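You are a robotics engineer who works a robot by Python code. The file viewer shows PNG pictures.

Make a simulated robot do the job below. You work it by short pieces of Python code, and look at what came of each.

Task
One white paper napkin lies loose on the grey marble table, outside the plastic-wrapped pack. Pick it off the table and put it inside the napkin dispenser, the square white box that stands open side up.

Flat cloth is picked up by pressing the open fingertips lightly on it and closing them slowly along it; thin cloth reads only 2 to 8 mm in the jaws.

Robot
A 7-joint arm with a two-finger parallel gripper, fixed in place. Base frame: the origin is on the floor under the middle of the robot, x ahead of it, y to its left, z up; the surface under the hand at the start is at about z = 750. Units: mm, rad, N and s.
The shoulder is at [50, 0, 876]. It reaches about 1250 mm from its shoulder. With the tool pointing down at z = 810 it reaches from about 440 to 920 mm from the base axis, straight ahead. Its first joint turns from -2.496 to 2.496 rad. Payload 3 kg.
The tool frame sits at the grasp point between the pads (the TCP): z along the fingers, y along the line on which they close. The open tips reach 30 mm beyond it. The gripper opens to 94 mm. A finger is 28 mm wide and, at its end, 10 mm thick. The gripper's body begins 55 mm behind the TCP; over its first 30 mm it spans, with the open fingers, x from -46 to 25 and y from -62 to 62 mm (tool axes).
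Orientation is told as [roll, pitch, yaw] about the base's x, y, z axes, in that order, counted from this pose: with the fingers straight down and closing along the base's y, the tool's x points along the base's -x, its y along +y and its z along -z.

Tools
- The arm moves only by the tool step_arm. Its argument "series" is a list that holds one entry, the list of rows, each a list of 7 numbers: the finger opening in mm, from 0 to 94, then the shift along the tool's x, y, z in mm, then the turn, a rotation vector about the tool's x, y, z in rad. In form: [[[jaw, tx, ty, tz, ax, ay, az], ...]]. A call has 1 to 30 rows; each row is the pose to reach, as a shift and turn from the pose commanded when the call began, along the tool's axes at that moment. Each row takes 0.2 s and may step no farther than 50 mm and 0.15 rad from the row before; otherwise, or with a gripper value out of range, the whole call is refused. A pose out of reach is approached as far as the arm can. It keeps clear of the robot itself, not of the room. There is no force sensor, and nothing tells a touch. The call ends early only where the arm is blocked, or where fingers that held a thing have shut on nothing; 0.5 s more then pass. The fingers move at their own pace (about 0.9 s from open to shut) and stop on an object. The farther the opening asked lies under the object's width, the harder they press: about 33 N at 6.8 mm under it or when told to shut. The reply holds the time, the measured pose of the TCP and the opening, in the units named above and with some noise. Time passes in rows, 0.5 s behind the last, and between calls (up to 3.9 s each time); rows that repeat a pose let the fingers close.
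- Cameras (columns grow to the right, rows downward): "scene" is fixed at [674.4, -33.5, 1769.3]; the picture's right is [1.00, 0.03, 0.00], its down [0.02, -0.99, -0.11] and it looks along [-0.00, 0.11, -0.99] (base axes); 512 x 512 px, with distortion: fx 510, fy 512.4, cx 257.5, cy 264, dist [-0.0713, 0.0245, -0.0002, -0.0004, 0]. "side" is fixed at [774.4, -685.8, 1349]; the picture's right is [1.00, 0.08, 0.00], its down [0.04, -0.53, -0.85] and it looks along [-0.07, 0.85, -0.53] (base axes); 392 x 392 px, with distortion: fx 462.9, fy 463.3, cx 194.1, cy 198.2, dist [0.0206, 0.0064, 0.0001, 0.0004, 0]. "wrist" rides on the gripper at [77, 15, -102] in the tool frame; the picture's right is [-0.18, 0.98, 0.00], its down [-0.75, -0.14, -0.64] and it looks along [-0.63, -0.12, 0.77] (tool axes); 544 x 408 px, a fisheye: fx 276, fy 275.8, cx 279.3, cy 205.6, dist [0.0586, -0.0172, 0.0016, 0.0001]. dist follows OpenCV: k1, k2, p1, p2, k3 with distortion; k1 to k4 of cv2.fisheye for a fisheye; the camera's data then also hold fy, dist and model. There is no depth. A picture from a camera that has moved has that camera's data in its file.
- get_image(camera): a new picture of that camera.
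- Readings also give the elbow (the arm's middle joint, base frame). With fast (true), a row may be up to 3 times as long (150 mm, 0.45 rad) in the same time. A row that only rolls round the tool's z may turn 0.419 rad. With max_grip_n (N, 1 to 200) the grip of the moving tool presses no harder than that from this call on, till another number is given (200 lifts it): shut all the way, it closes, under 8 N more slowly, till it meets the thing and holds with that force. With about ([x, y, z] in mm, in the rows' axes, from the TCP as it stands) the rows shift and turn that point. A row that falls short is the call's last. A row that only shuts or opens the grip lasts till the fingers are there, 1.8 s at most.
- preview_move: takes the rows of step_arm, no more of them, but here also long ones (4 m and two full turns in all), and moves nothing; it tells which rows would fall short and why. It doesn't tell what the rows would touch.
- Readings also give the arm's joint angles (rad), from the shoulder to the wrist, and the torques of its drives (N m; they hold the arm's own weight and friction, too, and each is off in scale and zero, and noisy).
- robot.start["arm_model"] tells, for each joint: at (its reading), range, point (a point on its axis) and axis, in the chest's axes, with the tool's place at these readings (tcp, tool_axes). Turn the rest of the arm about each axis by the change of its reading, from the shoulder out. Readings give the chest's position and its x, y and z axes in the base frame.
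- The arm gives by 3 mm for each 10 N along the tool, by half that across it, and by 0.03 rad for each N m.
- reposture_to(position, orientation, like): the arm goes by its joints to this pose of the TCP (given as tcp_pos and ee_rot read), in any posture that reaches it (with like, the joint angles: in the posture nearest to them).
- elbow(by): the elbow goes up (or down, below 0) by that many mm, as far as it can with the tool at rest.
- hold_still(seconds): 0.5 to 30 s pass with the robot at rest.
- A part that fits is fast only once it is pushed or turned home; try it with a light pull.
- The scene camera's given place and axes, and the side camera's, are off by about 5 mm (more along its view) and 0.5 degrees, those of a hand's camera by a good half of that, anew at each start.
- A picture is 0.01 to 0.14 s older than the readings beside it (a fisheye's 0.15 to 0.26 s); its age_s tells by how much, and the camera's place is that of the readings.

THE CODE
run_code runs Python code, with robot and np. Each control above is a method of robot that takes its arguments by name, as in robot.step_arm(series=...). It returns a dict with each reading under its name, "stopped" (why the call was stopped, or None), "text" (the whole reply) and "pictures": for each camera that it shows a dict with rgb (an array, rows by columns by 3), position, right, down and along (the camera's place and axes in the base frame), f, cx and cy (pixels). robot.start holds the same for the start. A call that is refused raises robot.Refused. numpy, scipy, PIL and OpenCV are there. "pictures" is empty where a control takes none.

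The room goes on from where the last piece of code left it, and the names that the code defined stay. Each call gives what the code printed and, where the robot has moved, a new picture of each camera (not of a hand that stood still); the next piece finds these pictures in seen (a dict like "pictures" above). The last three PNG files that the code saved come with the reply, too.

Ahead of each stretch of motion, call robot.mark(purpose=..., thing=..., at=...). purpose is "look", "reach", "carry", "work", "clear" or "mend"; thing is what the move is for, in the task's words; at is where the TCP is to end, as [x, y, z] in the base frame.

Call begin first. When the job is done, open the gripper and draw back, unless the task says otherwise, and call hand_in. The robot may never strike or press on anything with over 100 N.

Request:
begin()

```text
The code runs in /workdir/runs/start0.
t: 0.0
tcp_pos: [526.1, 26.1, 1037.1]
ee_rot: [-0.001, -0.001, 0.0]
width: 94.4
joint angles: [-0.024, 0.065, -0.04, 0.485, 0.094, 0.337, -0.01]
joint torques: [-0.15, -14.52, 0.2, -3.25, -0.06, 0.03, -0.1]
elbow: [321.1, 27.9, 1452.8]
chest position: [0.3, -0.4, 961.3]
chest axes: [[1.0, -0.0002, -0.0001], [0.0002, 1.0, 0.0], [0.0001, 0.0, 1.0]]
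at 0 s; pictures: scene, wrist, side
```

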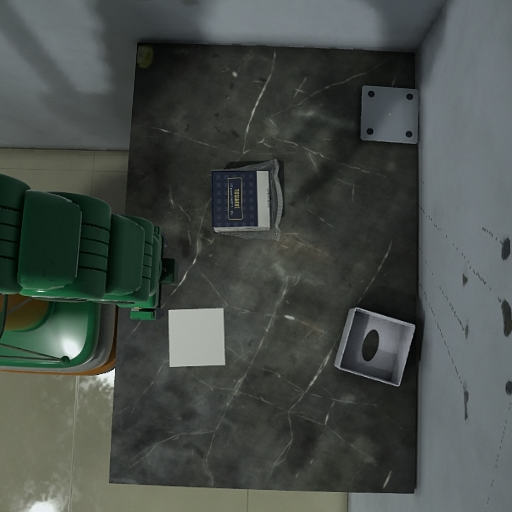

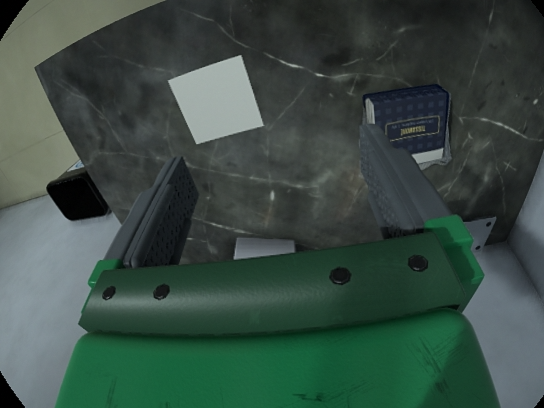

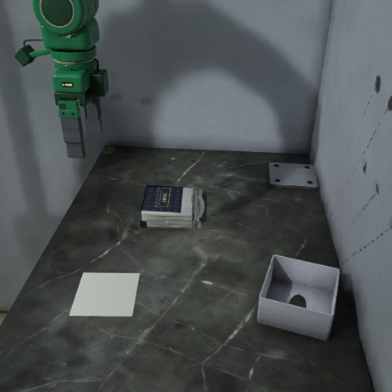

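```python
import numpy as np, cv2, os
from PIL import Image
S=robot.start
print(S.keys())
print(S['text'])
print(S['arm_model'])
for k,p in S['pictures'].items():
    print(k,{a:b for a,b in p.items() if a!='rgb'})
def crop(p,box,s,name):
    im=Image.fromarray(p['rgb']).crop(box); im=im.resize((im.width*s,im.height*s),Image.BICUBIC); im.save(name)
P=S['pictures']
crop(P['scene'],(150,280,440,410),5,'a.png')
crop(P['side'],(50,240,360,360),5,'b.png')
crop(P['wrist'],(0,0,544,408),2,'c.png')
```

```text
dict_keys(['stopped', 'text', 't', 'tcp_pos', 'ee_rot', 'width', 'joint angles', 'joint torques', 'elbow', 'chest position', 'chest axes', 'pictures', 'arm_model'])
t: 0.0
tcp_pos: [526.1, 26.1, 1037.1]
ee_rot: [-0.001, -0.001, 0.0]
width: 94.4
joint angles: [-0.024, 0.065, -0.04, 0.485, 0.094, 0.337, -0.01]
joint torques: [-0.15, -14.52, 0.2, -3.25, -0.06, 0.03, -0.1]
elbow: [321.1, 27.9, 1452.8]
chest position: [0.3, -0.4, 961.3]
chest axes: [[1.0, -0.0002, -0.0001], [0.0002, 1.0, 0.0], [0.0001, 0.0, 1.0]]
{'at': [-0.02496, 0.06405, -0.04102, 0.4852, 0.09512, 0.3365, -0.00977], 'range': [[-2.46091, 2.46091], [-0.41888, 0.64577], [-0.62832, 0.62832], [-0.29671, 0.64577], [-2.86234, 2.86234], [-0.68068, 0.68068], [-3.00197, 3.00197]], 'point': [[49.9, 0.0, -84.8], [65.6, 0.4, 163.0], [96.8, 4.5, 323.6], [319.8, 27.3, 493.1], [389.0, 26.6, 449.6], [525.6, 25.2, 271.6], [525.6, 25.2, 211.6]], 'axis': [[0.0001, 0.0, -1.0], [-0.075, 2.9991, 0.0001], [1.9625, 0.0491, -0.3822], [-0.1623, 3.9838, -0.3215], [0.8466, -0.0085, -0.5321], [0.03, 2.9999, 0.0], [0.0, 0.0, -1.0]], 'slides': [False, False, False, False, False, False, False], 'tcp': [525.5, 25.2, 76.6], 'tool_axes': [[-1.0, 0.0002, 0.0], [0.0002, 1.0, 0.0], [0.0, 0.0, -1.0]]}
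scene {'position': array([ 674.4,  -33.5, 1769.3]), 'right': array([0.9997, 0.0251, 0.    ]), 'down': array([ 0.0249, -0.9933, -0.1126]), 'along': array([-0.0028,  0.1126, -0.9936]), 'f': 510.0, 'cx': 257.5, 'cy': 264.0, 'fy': 512.4, 'dist': array([-0.0713,  0.0245, -0.0002, -0.0004,  0.    ]), 'model': 'radial', 'age_s': 0.092}
wrist {'position': array([ 448.4,   40.1, 1140.2]), 'right': array([0.1841, 0.9829, 0.0011]), 'down': array([ 0.7536, -0.1418,  0.6418]), 'along': array([ 0.631 , -0.1173, -0.7669]), 'f': 276.0, 'cx': 279.3, 'cy': 205.6, 'fy': 275.8, 'dist': array([ 0.0586, -0.0172,  0.0016,  0.0001]), 'model': 'fisheye', 'age_s': 0.174}
side {'position': array([ 774.4, -685.8, 1349. ]), 'right': array([0.9968, 0.0803, 0.    ]), 'down': array([ 0.0424, -0.526 , -0.8494]), 'along': array([-0.0682,  0.8467, -0.5277]), 'f': 462.9, 'cx': 194.1, 'cy': 198.2, 'fy': 463.3, 'dist': array([0.0206, 0.0064, 0.0001, 0.0004, 0.    ]), 'model': 'radial', 'age_s': 0.087}
at 0 s; pictures: a.png, b.png, c.png
```

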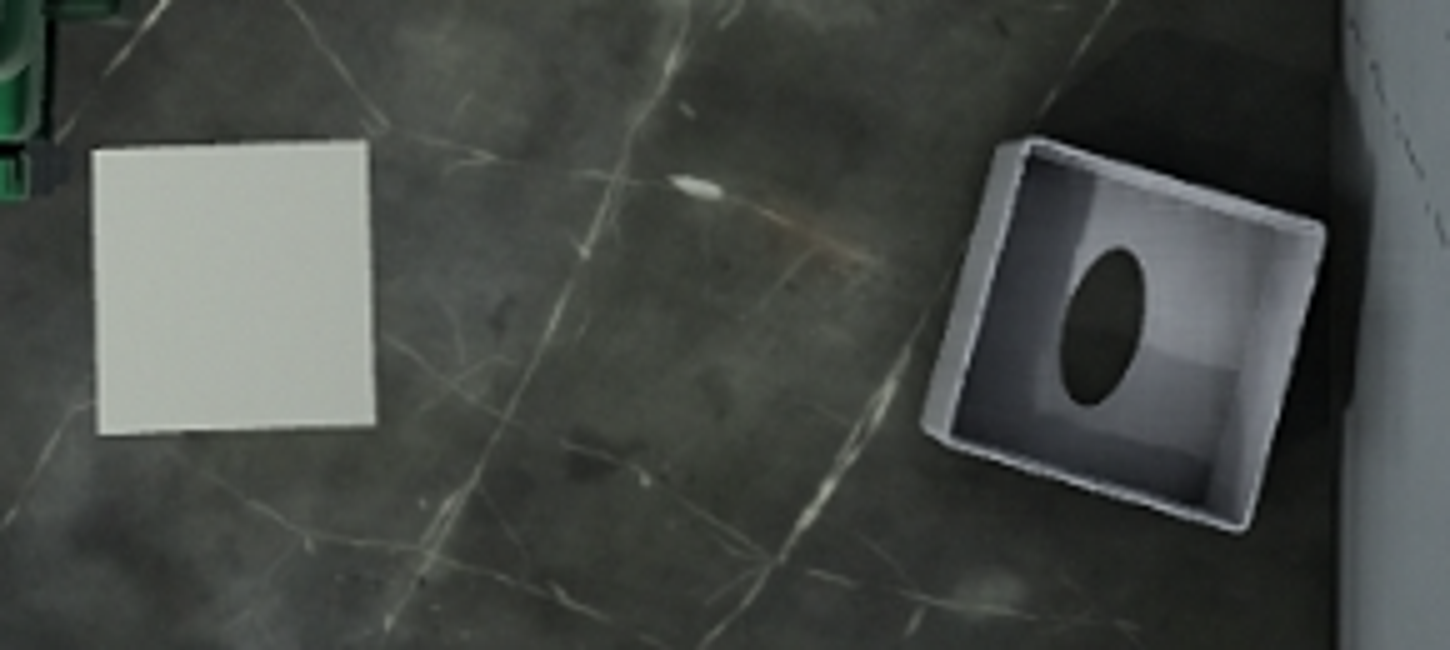

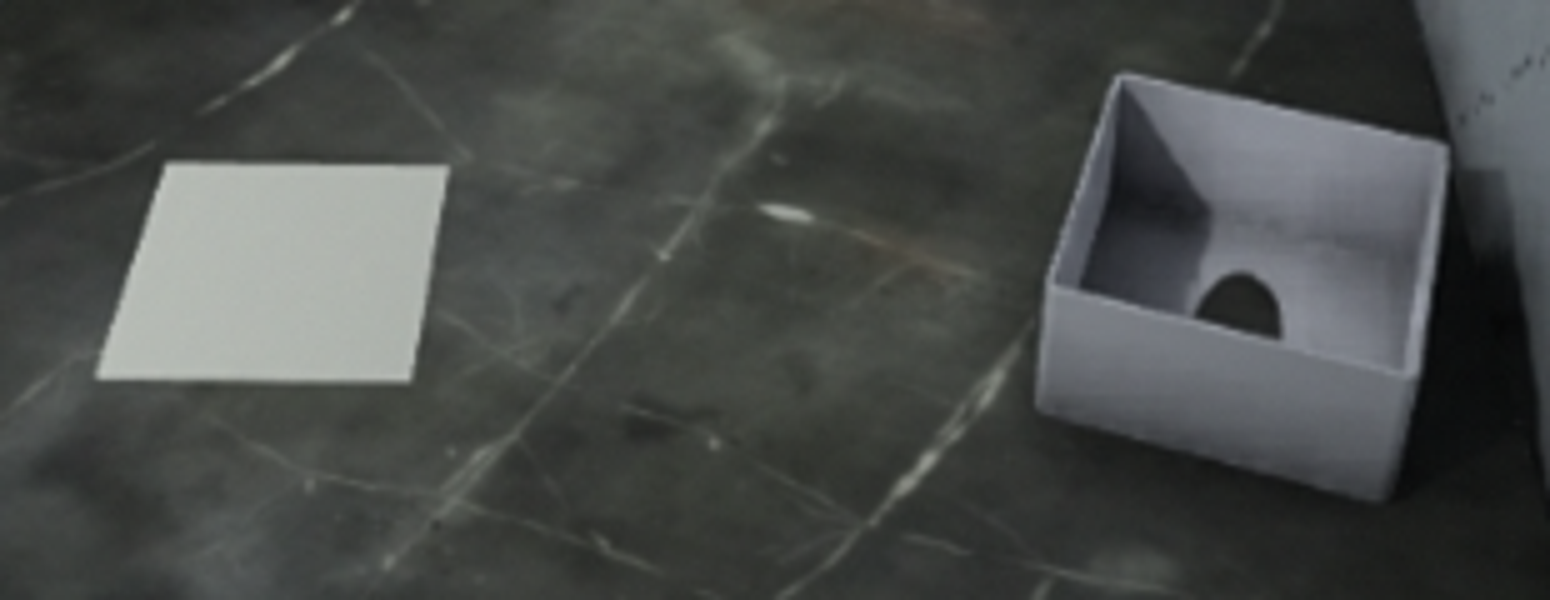

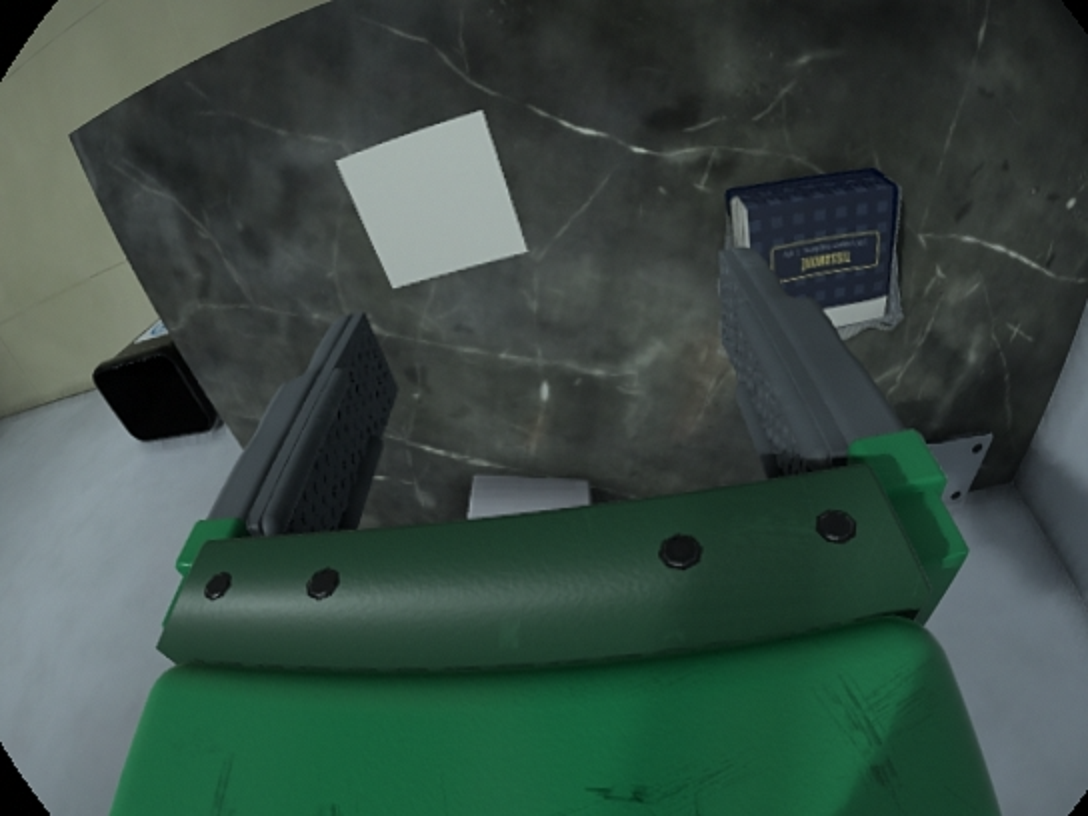

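```python
from scipy.spatial.transform import Rotation as Rot
def ray(p,uv):
    K=np.array([[p['f'],0,p['cx']],[0,p['fy'],p['cy']],[0,0,1.]])
    pt=np.array(uv,float).reshape(1,1,2)
    if p['model']=='fisheye': n=cv2.fisheye.undistortPoints(pt,K,np.array(p['dist'],float).reshape(4,1))[0,0]
    else: n=cv2.undistortPoints(pt,K,np.array(p['dist'],float))[0,0]
    d=n[0]*p['right']+n[1]*p['down']+p['along']
    return np.array(p['position'],float),d/np.linalg.norm(d)
def onz(p,uv,z):
    o,d=ray(p,uv); return o+d*(z-o[2])/d[2]
def tri(*obs):
    A=np.zeros((3,3));b=np.zeros(3);rs=[ray(p,uv) for p,uv in obs]
    for o,d in rs:
        M=np.eye(3)-np.outer(d,d);A+=M;b+=M@o
    x=np.linalg.solve(A,b)
    return x,[round(float(np.linalg.norm(np.cross(x-o,d))),1) for o,d in rs]
def proj(p,X):
    X=np.atleast_2d(np.array(X,float))-p['position']
    c=np.stack([X@p['right'],X@p['down'],X@p['along']],1)
    K=np.array([[p['f'],0,p['cx']],[0,p['fy'],p['cy']],[0,0,1.]])
    if p['model']=='fisheye': return cv2.fisheye.projectPoints(c.reshape(-1,1,3),np.zeros(3),np.zeros(3),K,np.array(p['dist'],float))[0].reshape(-1,2)
    return cv2.projectPoints(c,np.zeros(3),np.zeros(3),K,np.array(p['dist'],float))[0].reshape(-1,2)
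np.set_printoptions(precision=1,suppress=True)
A=lambda u,v:(150+(u+.5)/5-.5,280+(v+.5)/5-.5)
B=lambda u,v:(50+(u+.5)/5-.5,240+(v+.5)/5-.5)
C=lambda u,v:((u+.5)/2-.5,(v+.5)/2-.5)
nap=[(A(92,151),B(165,162),C(483,110)),(A(368,140),B(450,166),C(527,251)),(A(377,425),B(411,382),C(394,288)),(A(98,435),B(95,379),C(336,161))]
for a,b,c in nap:
    print(tri((P['scene'],a),(P['side'],b),(P['wrist'],c)),tri((P['scene'],a),(P['side'],b)),tri((P['side'],b),(P['wrist'],c)))
    print('   ',onz(P['scene'],a,750),onz(P['side'],b,750),onz(P['wrist'],c,750))
box=[(A(1030,138),B(1118,72)),(A(1327,225),B(1449,146)),(A(1247,533),B(1415,377)),(A(943,441),B(1048,285))]
for a,b in box: print(tri((P['scene'],a),(P['side'],b)))
print(tri((P['scene'],A(921,428)),(P['side'],B(1036,410))))
print(onz(P['side'],B(1036,410),750),onz(P['side'],B(1388,503),750))
print(onz(P['wrist'],C(471,476),750),onz(P['wrist'],C(588,481),750))
print('spot',tri((P['scene'],A(697,186)),(P['side'],B(787,212)),(P['wrist'],C(544,391))))
```

```text
(array([499.3, -17. , 753.6]), [4.5, 4.2, 3.6]) (array([498.4, -13.2, 749.5]), [3.4, 3.4]) (array([501.4, -19.4, 753.9]), [2.9, 2.9])
    [495.2 -14.  750. ] [502.2 -13.6 750. ] [499.2 -21.2 750. ]
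(array([609.2, -10. , 752.3]), [4.9, 4.7, 4.0]) (array([609.1,  -6. , 748.6]), [3.9, 3.9]) (array([611.4, -12.5, 752.4]), [3.3, 3.3])
    [605.3  -6.8 750. ] [613.3  -7.2 750. ] [609.2 -14.3 750. ]
(array([ 616.4, -121.2,  752.7]), [4.9, 4.3, 3.2]) (array([ 615.9, -117.9,  747.6]), [3.7, 3.7]) (array([ 618.8, -123.9,  752.7]), [2.4, 2.4])
    [ 612.4 -118.4  750. ] [ 620.2 -119.8  750. ] [ 617.7 -125.9  750. ]
(array([ 506.8, -128.6,  753.7]), [5.3, 4.7, 3.9]) (array([ 505.4, -124.7,  747.3]), [3.7, 3.7]) (array([ 509.4, -131.6,  753.9]), [2.9, 2.9])
    [ 502.2 -125.4  750. ] [ 510.4 -126.9  750. ] [ 507.3 -134.5  750. ]
(array([862.6,  -1.4, 807.4]), [3.8, 3.8])
(array([976.9, -31.8, 805.6]), [4.3, 4.3])
(array([ 945.5, -146.5,  806.9]), [3.9, 3.9])
(array([ 831.7, -114.5,  806.4]), [4.5, 4.5])
(array([ 832. , -114.5,  748.4]), [4.4, 4.4])
[ 836.2 -115.2  750. ] [ 949.6 -146.   750. ]
[ 837.8 -125.   750. ] [867.1  -7.4 750. ]
spot (array([741.2, -24.8, 752.1]), [5.5, 4.5, 3.1])
at 0 s; pictures: none, as the robot has not moved
```

```python
r=robot.get_image(camera='wrist'); print(r['text'], r.keys())
R0=np.diag([-1.,1,-1])
def Rof(rpy): return Rot.from_euler('xyz',rpy).as_matrix()@R0
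cmd={'p':np.array([525.9,25.5,1037.5]),'R':Rof([0,0,0]),'w':94.}
def row(p,R,w):
    return [float(w)]+list(map(float,cmd['R'].T@(np.array(p)-cmd['p'])))+list(map(float,Rot.from_matrix(cmd['R'].T@R).as_rotvec()))
for tgt in [([558,-70,810],[0,0,.065]),([558,-70,778],[0,0,.065]),([904,-75,880],[0,0,.52]),([904,-75,860],[0,0,.52]),([904,-75,800],[0,0,.52]),([904,-75,920],[0,0,.52]),([904,-75,880],[0,0,-.26])]:
    r=robot.preview_move(series=[[row(tgt[0],Rof(tgt[1]),70)]])
    print(tgt,r['text'])
```

```text
taken dict_keys(['stopped', 'text', 'taken', 'pictures'])
([558, -70, 810], [0, 0, 0.065]) every row is in reach
([558, -70, 778], [0, 0, 0.065]) every row is in reach
([904, -75, 880], [0, 0, 0.52]) every row is in reach
([904, -75, 860], [0, 0, 0.52]) every row is in reach
([904, -75, 800], [0, 0, 0.52]) every row is in reach
([904, -75, 920], [0, 0, 0.52]) every row is in reach
([904, -75, 880], [0, 0, -0.26]) every row is in reach
at 0 s; pictures: scene, wrist, side
```

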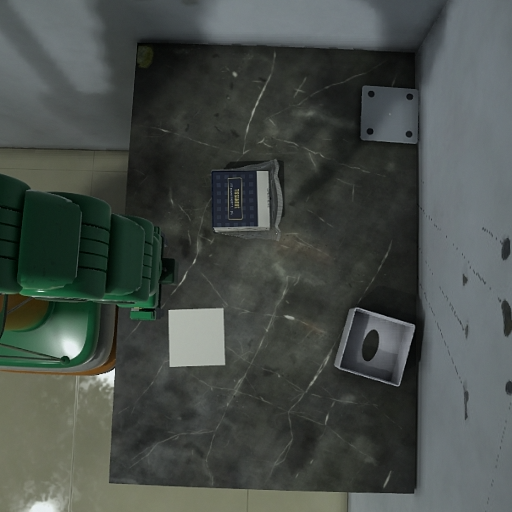

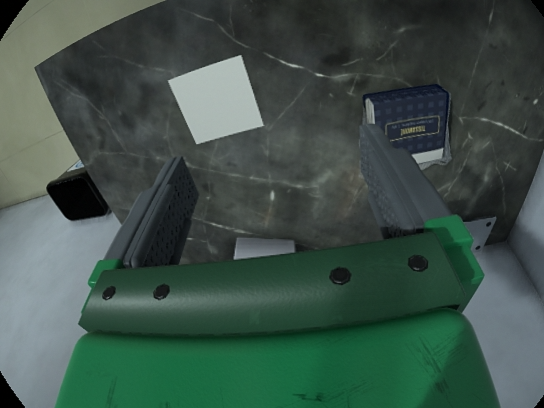

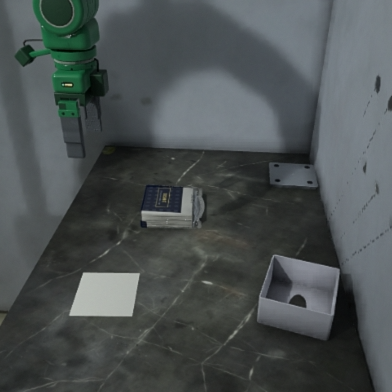

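```python
from scipy.spatial.transform import Slerp
log=[]
def send(poses,**kw):
    rows=[row(*q) for q in poses]
    r=robot.step_arm(series=[rows],**kw)
    cmd['p'],cmd['R'],cmd['w']=np.array(poses[-1][0],float),poses[-1][1],poses[-1][2]
    log.append((dict(cmd),r))
    print('cmd',cmd['p'],'stopped',r['stopped']); print({k:r[k] for k in ['t','tcp_pos','ee_rot','width','joint angles','joint torques']})
    return r
def line(p,R,w,n,ease=True):
    sl=Slerp([0,1],Rot.from_matrix([cmd['R'],R])); out=[]
    for i in range(1,n+1):
        s=i/n
        if ease: s=s*s*(3-2*s)
        out.append((cmd['p']+(np.array(p)-cmd['p'])*s,sl(s).as_matrix(),w))
    return out
robot.mark(purpose='reach',thing='white paper napkin',at=[558,-71,779])
r=send(line([558,-71,812],Rof([0,0,.065]),72,10))
print(r['pictures'].keys())
```

```text
cmd [558. -71. 812.] stopped None
{'t': 2.4, 'tcp_pos': [561.6, -70.9, 812.5], 'ee_rot': [0.003, 0.003, 0.068], 'width': 71.9, 'joint angles': [0.133, 0.202, 0.012, 0.518, -0.038, 0.155, -0.18], 'joint torques': [-0.56, -18.84, -0.44, -2.57, 0.05, 0.24, -0.02]}
dict_keys([])
at 2 s; pictures: scene, wrist, side
```

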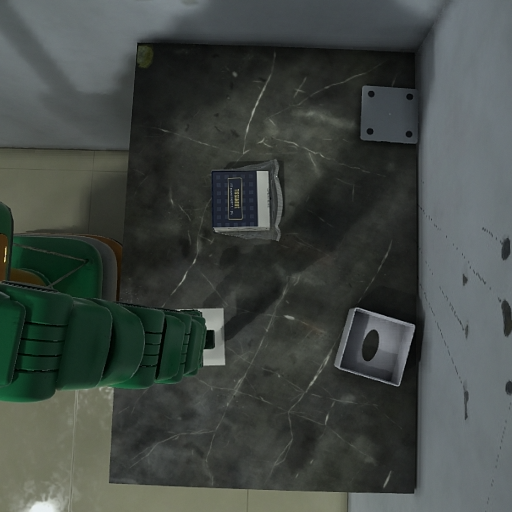

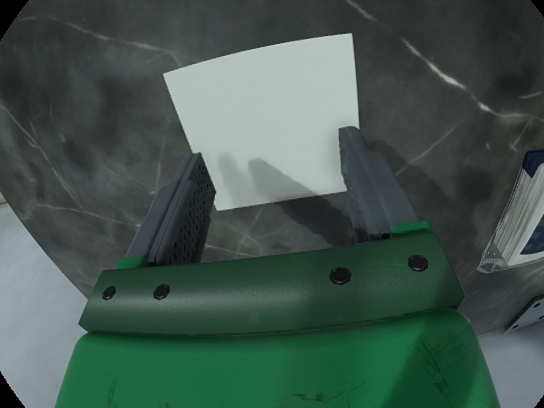

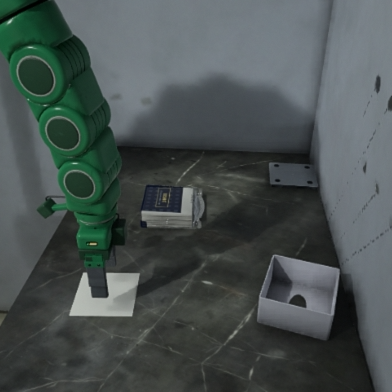

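```python
P1=dict(seen)
np.set_printoptions(precision=3,suppress=True)
print({a:b for a,b in P1['wrist'].items() if a!='rgb'})
np.set_printoptions(precision=1,suppress=True)
def sub(p,pts,w=4):
    g=cv2.cvtColor(p['rgb'],cv2.COLOR_RGB2GRAY)
    c=np.array(pts,np.float32).reshape(-1,1,2)
    return cv2.cornerSubPix(g,c,(w,w),(-1,-1),(3,50,.001)).reshape(-1,2)
c1=sub(P1['wrist'],[(352,33),(163,74),(218,210)])
c0=sub(P['wrist'],[C(483,110),C(336,161),C(394,288)])
print(c0,c1)
for a,b in zip(c0,c1):
    print(tri((P['wrist'],a),(P1['wrist'],b)),onz(P1['wrist'],b,751))
crop(P1['wrist'],(100,0,460,280),3,'a.png')
crop(P1['side'],(30,190,170,330),7,'b.png')
crop(P['side'],(0,30,140,170),7,'c.png')
ps=[robot.get_image(camera='wrist')['pictures']['wrist']['position'] for i in range(6)]
print(np.array(ps))
```

```text
{'position': array([483. , -60.9, 914.4]), 'right': array([0.118, 0.993, 0.003]), 'down': array([ 0.763, -0.093,  0.639]), 'along': array([ 0.635, -0.073, -0.769]), 'f': 276.0, 'cx': 279.3, 'cy': 205.6, 'fy': 275.8, 'dist': array([ 0.059, -0.017,  0.002,  0.   ]), 'model': 'fisheye', 'age_s': 0.165}
[[240.5  54.4]
 [167.3  80.4]
 [196.4 144. ]] [[351.3  32.7]
 [162.3  73.5]
 [216.6 210.2]]
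(array([498.7, -22. , 750.6]), [0.2, 0.2]) [498.8 -22.1 751. ]
(array([493.3, -92.8, 843.7]), [0.3, 0.3]) [ 507.1 -133.9  751. ]
(array([ 618.6, -127.2,  748.6]), [0.0, 0.0]) [ 616.6 -126.2  751. ]
[[483.  -60.9 914.4]
 [483.  -60.9 914.4]
 [483.  -60.9 914.4]
 [483.  -60.9 914.4]
 [483.  -60.9 914.4]
 [483.  -60.9 914.4]]
at 2 s; pictures: a.png, b.png, c.png
```

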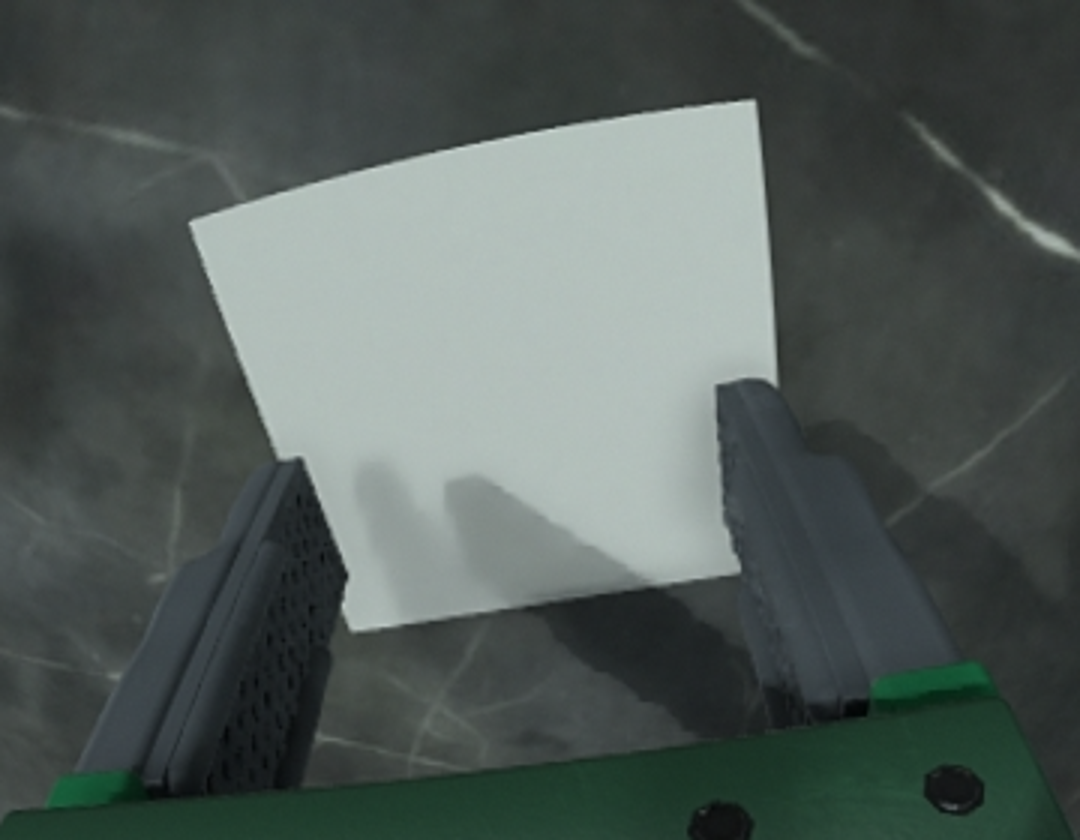

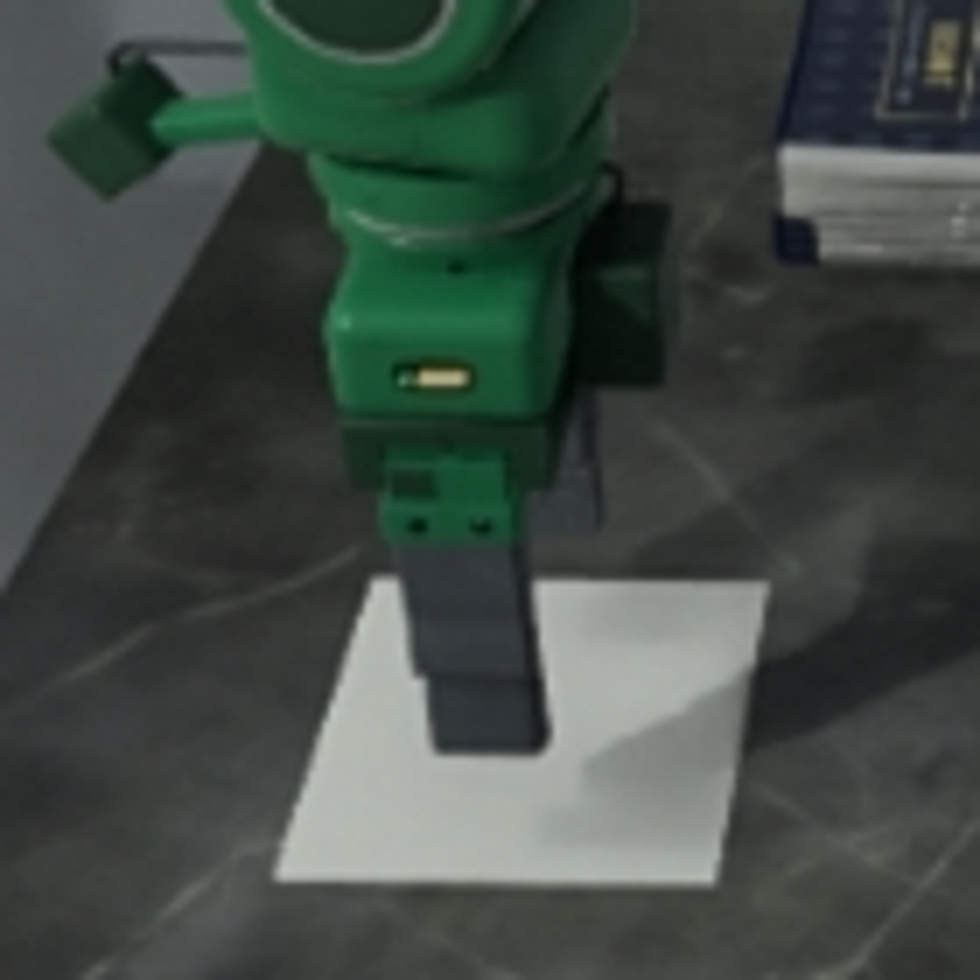

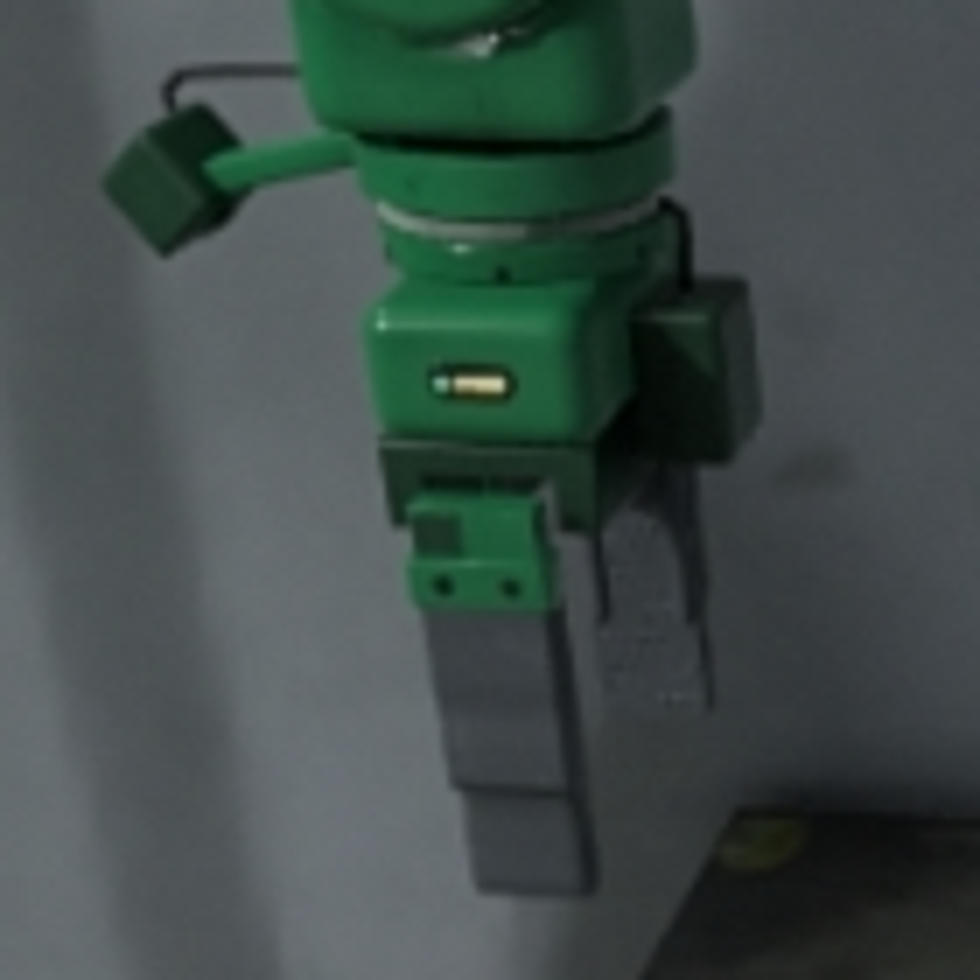

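```python
from scipy.optimize import least_squares
W1=lambda u,v:(100+(u+.5)/3-.5,(v+.5)/3-.5)
S1=lambda u,v:(30+(u+.5)/7-.5,190+(v+.5)/7-.5)
S0=lambda u,v:(0+(u+.5)/7-.5,30+(v+.5)/7-.5)
T0=(np.array(S['tcp_pos']),Rof(S['ee_rot'])); T1=(np.array(log[0][1]['tcp_pos']),Rof(log[0][1]['ee_rot']))
def camR(p): return np.stack([p['right'],p['down'],p['along']],1)
print(T0[1].T@(P['wrist']['position']-T0[0]),T1[1].T@(P1['wrist']['position']-T1[0]))
for uv in [W1(301,457),W1(716,385)]:
    print(T1[1].T@(onz(P1['wrist'],uv,T1[0][2]-30)-T1[0]))
for uv in [C(363,313),C(720,251)]:
    print(T0[1].T@(onz(P['wrist'],uv,T0[0][2]-30)-T0[0]))
def adj(p,d):
    R=camR(p); R2=R@Rot.from_rotvec(d[3:]).as_matrix(); q=dict(p)
    q['position']=p['position']+R@d[:3]; q['right'],q['down'],q['along']=R2.T; return q
cams={'sc':(P['scene'],0),'si':(P['side'],1),'w0':(P['wrist'],2),'w1':(P1['wrist'],2)}
obs={}
for i,(a,b,c) in enumerate(nap): obs['n%d'%i]=[('sc',a),('si',b),('w0',c)]
obs['n0'].append(('w1',W1(756,99)));obs['n3'].append(('w1',W1(188,222)));obs['n2'].append(('w1',W1(351,633)))
for i,(a,b) in enumerate(box): obs['b%d'%i]=[('sc',a),('si',b)]
obs['spot']=[('sc',A(697,186)),('si',B(787,212)),('w0',C(544,391))]
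obs['foot']=[('sc',A(921,428)),('si',B(1036,410))]
names=list(obs)
X0=np.array([tri(*[(cams[c][0],uv) for c,uv in obs[n]])[0] for n in names])
def res(x):
    D=x[:18].reshape(3,6); hw,zt=x[18:20]; X=x[20:].reshape(-1,3)
    cc={k:adj(p,D[i]) for k,(p,i) in cams.items()}
    r=[D[0]/[4,4,7,.007,.007,.007],D[1]/[4,4,7,.007,.007,.007],D[2]/[2,2,3,.004,.004,.004],[(hw-12.5)/1.5]]
    for n,Xi in zip(names,X):
        for c,uv in obs[n]: r.append((proj(cc[c],Xi)[0]-uv)/(.4 if n[0]=='n' and c[0]=='s' else .8))
        if n[0]=='n': r.append([(Xi[2]-zt)/.2])
    for c,T,loc,uv in [('w1',T1,[hw,-36,30],W1(301,457)),('w1',T1,[hw,36,30],W1(716,385)),('w0',T0,[hw,-47,30],C(363,313)),('w0',T0,[hw,47,30],C(720,251)),
                       ('si',T1,[0,-44,30],S1(489,753)),('si',T0,[0,-55,30],S0(535,892))]:
        r.append((proj(cc[c],T[0]+T[1]@np.array(loc))[0]-uv)/1.2)
    return np.concatenate(r)
sol=least_squares(res,np.r_[np.zeros(18),12.5,751,X0.ravel()],x_scale='jac')
sd=np.sqrt(np.diag(np.linalg.inv(sol.jac.T@sol.jac)))
np.set_printoptions(precision=3); print(sol.cost,sol.x[:18].reshape(3,6),sol.x[18:20],sd[18:20]); np.set_printoptions(precision=1)
X=sol.x[20:].reshape(-1,3); D=sol.x[:18].reshape(3,6)
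for n,Xi,s in zip(names,X,sd[20:].reshape(-1,3)): print(n,Xi,s)
print(X[:4].mean(0),X[4:8].mean(0))
```

```text
[  77.6   13.9 -103.2] [  78.    15.6 -101.6]
[ 15.7 -40.4  29.9]
[15.5 35.1 30.2]
[ 14.5 -54.4  30. ]
[14.6 45.4 29.9]
15.066788533159402 [[ 1.721  1.092  0.029 -0.003  0.005 -0.005]
 [-0.482 -0.561 -0.931 -0.005 -0.001 -0.004]
 [ 3.412 -0.852  5.877  0.    -0.     0.001]] [ 13.868 747.255] [1.046 1.365]
n0 [502.2 -18.8 747.3] [1.1 0.6 1.4]
n1 [612.5 -11.  747.3] [1.3 0.9 1.4]
n2 [ 619.8 -122.8  747.2] [1.2 0.7 1.4]
n3 [ 510.2 -130.4  747.3] [1.1 0.7 1.4]
b0 [865.7  -4.6 806.8] [2.2 2.2 3.1]
b1 [980.2 -34.3 805.4] [2.8 2.5 3.4]
b2 [ 949.1 -149.2  807.3] [2.5 2.3 3.2]
b3 [ 835.3 -117.9  806.4] [2.  1.9 2.8]
spot [744.8 -25.4 747.2] [1.8 1.3 2.3]
foot [ 835.8 -118.1  748.4] [2.1 2.  3.1]
[561.2 -70.8 747.3] [907.6 -76.5 806.5]
at 2 s; pictures: none, as the robot has not moved
```

```python
r=send(line([557.5,-72,779.5],Rof([0,0,.065]),72,6))
```

```text
cmd [557.5 -72.  779.5] stopped None
{'t': 4.0, 'tcp_pos': [558.0, -71.4, 780.6], 'ee_rot': [0.0, 0.002, 0.066], 'width': 71.9, 'joint angles': [0.138, 0.222, 0.009, 0.524, -0.04, 0.129, -0.18], 'joint torques': [0.43, -7.92, -0.24, 2.96, -0.06, -0.95, -0.12]}
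at 4 s; pictures: scene, wrist, side
```

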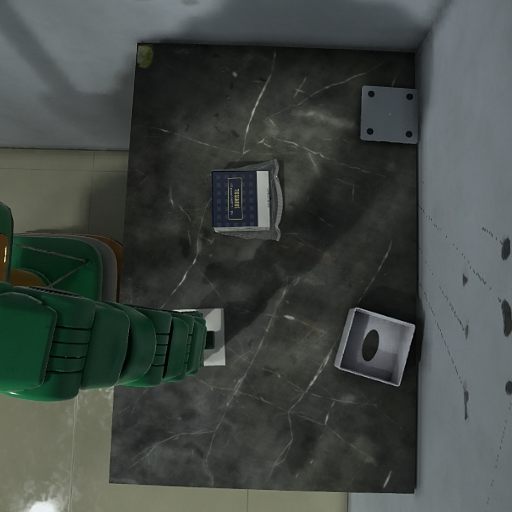

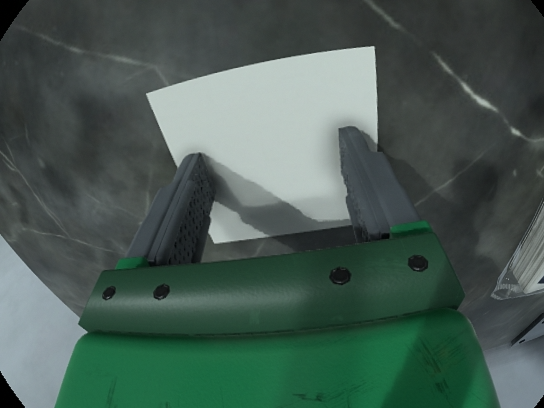

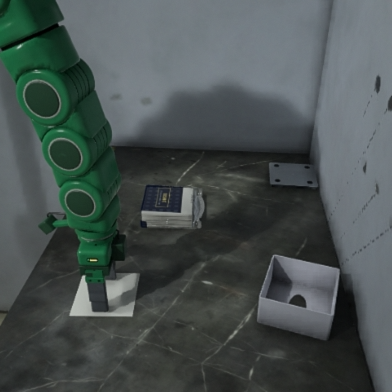

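```python
r=send([(cmd['p'],cmd['R'],w) for w in np.linspace(72,0,15)[1:]])
p=robot.get_image(camera='side')['pictures']['side']; crop(p,(30,210,170,350),6,'a.png')
p=robot.get_image(camera='wrist')['pictures']['wrist']; crop(p,(100,0,460,280),3,'b.png')
```

```text
cmd [557.5 -72.  779.5] stopped None
{'t': 14.4, 'tcp_pos': [558.2, -71.4, 780.6], 'ee_rot': [0.001, -0.005, 0.066], 'width': 6.2, 'joint angles': [0.138, 0.222, 0.01, 0.524, -0.04, 0.126, -0.18], 'joint torques': [0.29, -6.64, -0.15, 7.84, -0.01, 1.26, -0.08]}
at 15 s; pictures: scene, wrist, side, a.png, b.png
```

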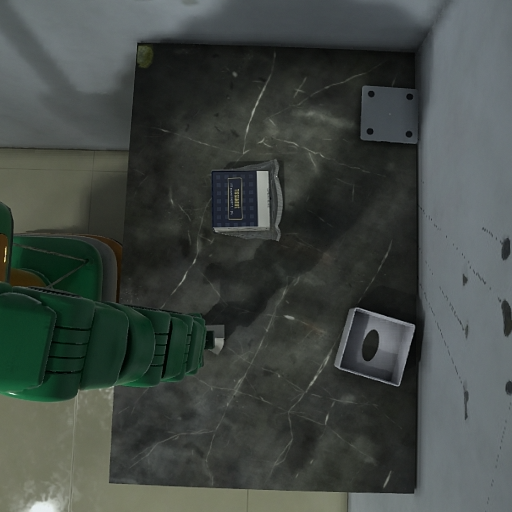

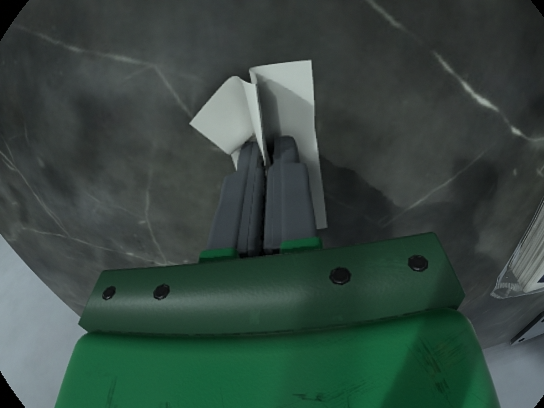

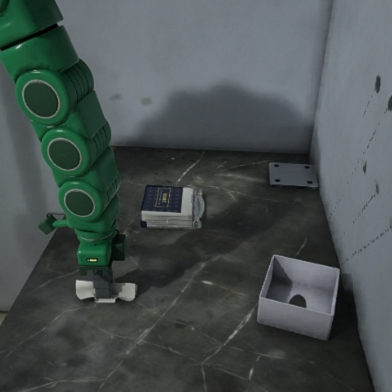

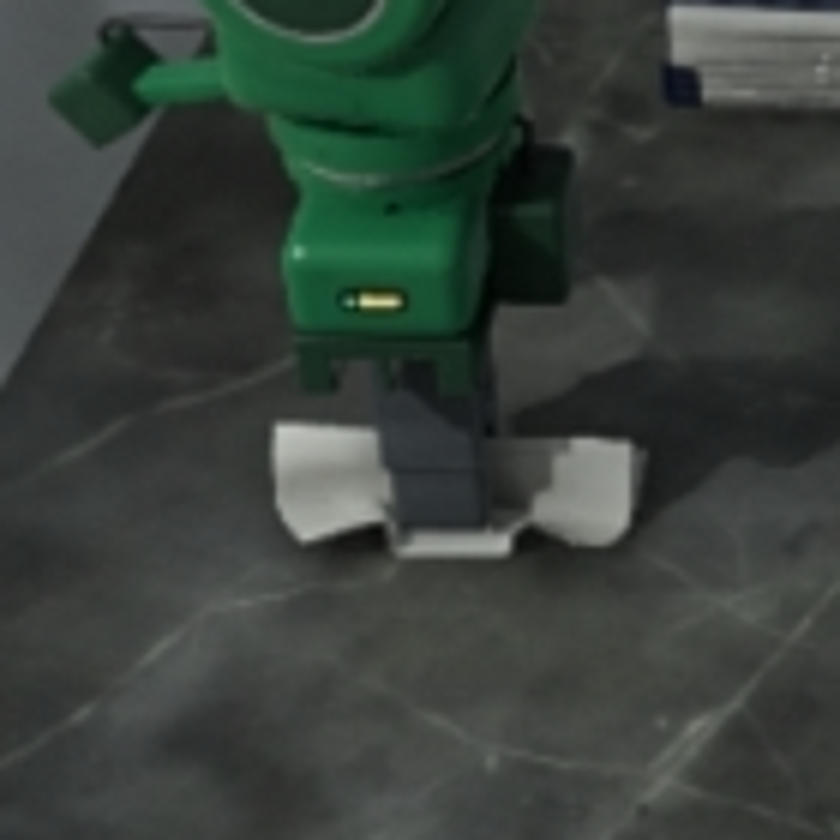

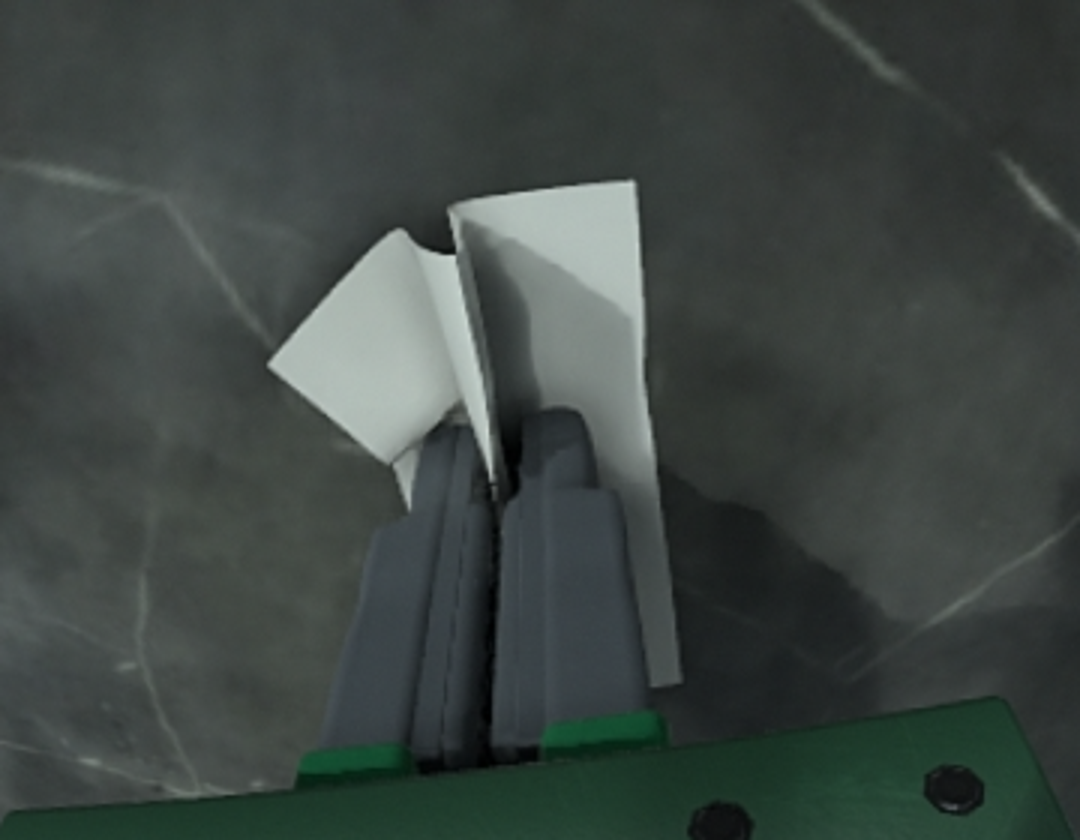

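```python
P3=dict(seen)
T3=(np.array(r['tcp_pos']),Rof(r['ee_rot']))
sol=least_squares(lambda x:np.r_[res(x),(x[19]-750.8)/.4],sol.x,x_scale='jac')
X=sol.x[20:].reshape(-1,3); D=sol.x[:18].reshape(3,6)
print(sol.cost,D[:,:3])
for n,Xi in zip(names,X): print(n,Xi)
print(X[:4].mean(0),X[4:8].mean(0))
BX=X[4:8]
for i in range(4):
    e=BX[(i+1)%4]-BX[i]; print(np.linalg.norm(e),np.degrees(np.arctan2(e[1],e[0])))
w=adj(P3['wrist'],D[2]); s=adj(P3['side'],D[1])
S3=lambda u,v:(30+(u+.5)/6-.5,210+(v+.5)/6-.5)
loc=lambda x:T3[1].T@(x-T3[0])
print(loc(onz(w,W1(635,181),751)),loc(onz(w,W1(682,683),751)))
for a,b in [(W1(268,366),S3(303,543)),(W1(451,208),S3(275,425)),(W1(400,229),S3(275,490))]:
    x,e=tri((w,a),(s,b)); print(loc(x),e)
print('wall',onz(adj(P['scene'],D[0]),(417,400),750),onz(adj(P['scene'],D[0]),(416,280),750))
```

```text
18.183646163128056 [[ 1.3  1.4  4. ]
 [-1.3 -0.7  3.6]
 [ 3.7 -0.2  5.3]]
n0 [502.1 -19.2 750.5]
n1 [611.6 -11.2 750.5]
n2 [ 618.7 -122.2  750.5]
n3 [ 510.  -129.6  750.5]
b0 [863.1  -4.8 809.3]
b1 [976.7 -34.3 807.8]
b2 [ 945.9 -148.5  809.6]
b3 [ 832.9 -117.4  808.8]
spot [743.  -25.5 750.5]
foot [ 833.3 -117.6  751.3]
[560.6 -70.6 750.5] [904.7 -76.2 808.9]
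117.42542484232929 -14.56517502398148
118.2215736022444 -105.10419999440238
117.21361964257395 164.63192383276865
116.56527388132311 74.99459670125988
[48.  25.  29.4] [-56.7  22.7  29.9]
[ 35.2 -33.2  15.2] [0.2, 0.2]
[52.1  1.9  2.5] [2.0, 2.0]
[49.8 -8.7 17.8] [0.0, 0.0]
wall [ 999.4 -181.6  750. ] [997.1  54.7 750. ]
at 15 s; pictures: none, as the robot has not moved
```

```python
def bez(ctrl,R,w,n):
    pts=[cmd['p']]+[np.array(c,float) for c in ctrl]
    sl=Slerp([0,1],Rot.from_matrix([cmd['R'],R])); out=[]
    for i in range(1,n+1):
        s=i/n; s=s*s*(3-2*s); q=list(pts)
        while len(q)>1: q=[a+(b-a)*s for a,b in zip(q[:-1],q[1:])]
        out.append((q[0],sl(s).as_matrix(),w))
    return out
path=bez([[557.5,-72,900],[700,-76,905],[903,-81,874]],Rof([0,0,.524]),0,18)
print(np.array([q[0] for q in path]))
pv=robot.preview_move(series=[[row(*q) for q in path]])['text']; print(pv)
if 'every row' in pv:
    robot.mark(purpose='carry',thing='white paper napkin',at=[903,-81,795])
    r=send(path)
    p=robot.get_image(camera='side')['pictures']['side']; crop(p,(230,200,380,350),6,'a.png')
    p=robot.get_image(camera='wrist')['pictures']['wrist']; crop(p,(100,0,460,280),3,'b.png')
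```

```text
[[557.5 -72.  782.7]
 [558.  -72.  791.5]
 [559.8 -72.1 804.4]
 [564.1 -72.2 819.8]
 [572.2 -72.4 835.9]
 [584.8 -72.8 851.3]
 [602.7 -73.2 864.9]
 [625.9 -73.9 875.8]
 [654.1 -74.6 883.6]
 [686.5 -75.5 888.2]
 [721.9 -76.4 890. ]
 [758.7 -77.4 889.5]
 [795.1 -78.3 887.2]
 [829.2 -79.2 883.9]
 [858.9 -79.9 880.3]
 [882.3 -80.5 877.1]
 [897.6 -80.9 874.8]
 [903.  -81.  874. ]]
every row is in reach
cmd [903. -81. 874.] stopped None
{'t': 23.2, 'tcp_pos': [902.1, -80.6, 874.4], 'ee_rot': [0.0, 0.0, 0.523], 'width': 6.2, 'joint angles': [-0.01, 0.475, 0.07, 0.002, -0.021, 0.571, -0.654], 'joint torques': [-0.65, -25.73, -0.39, -8.05, -0.14, 0.81, -0.12]}
at 24 s; pictures: scene, wrist, side, a.png, b.png
```

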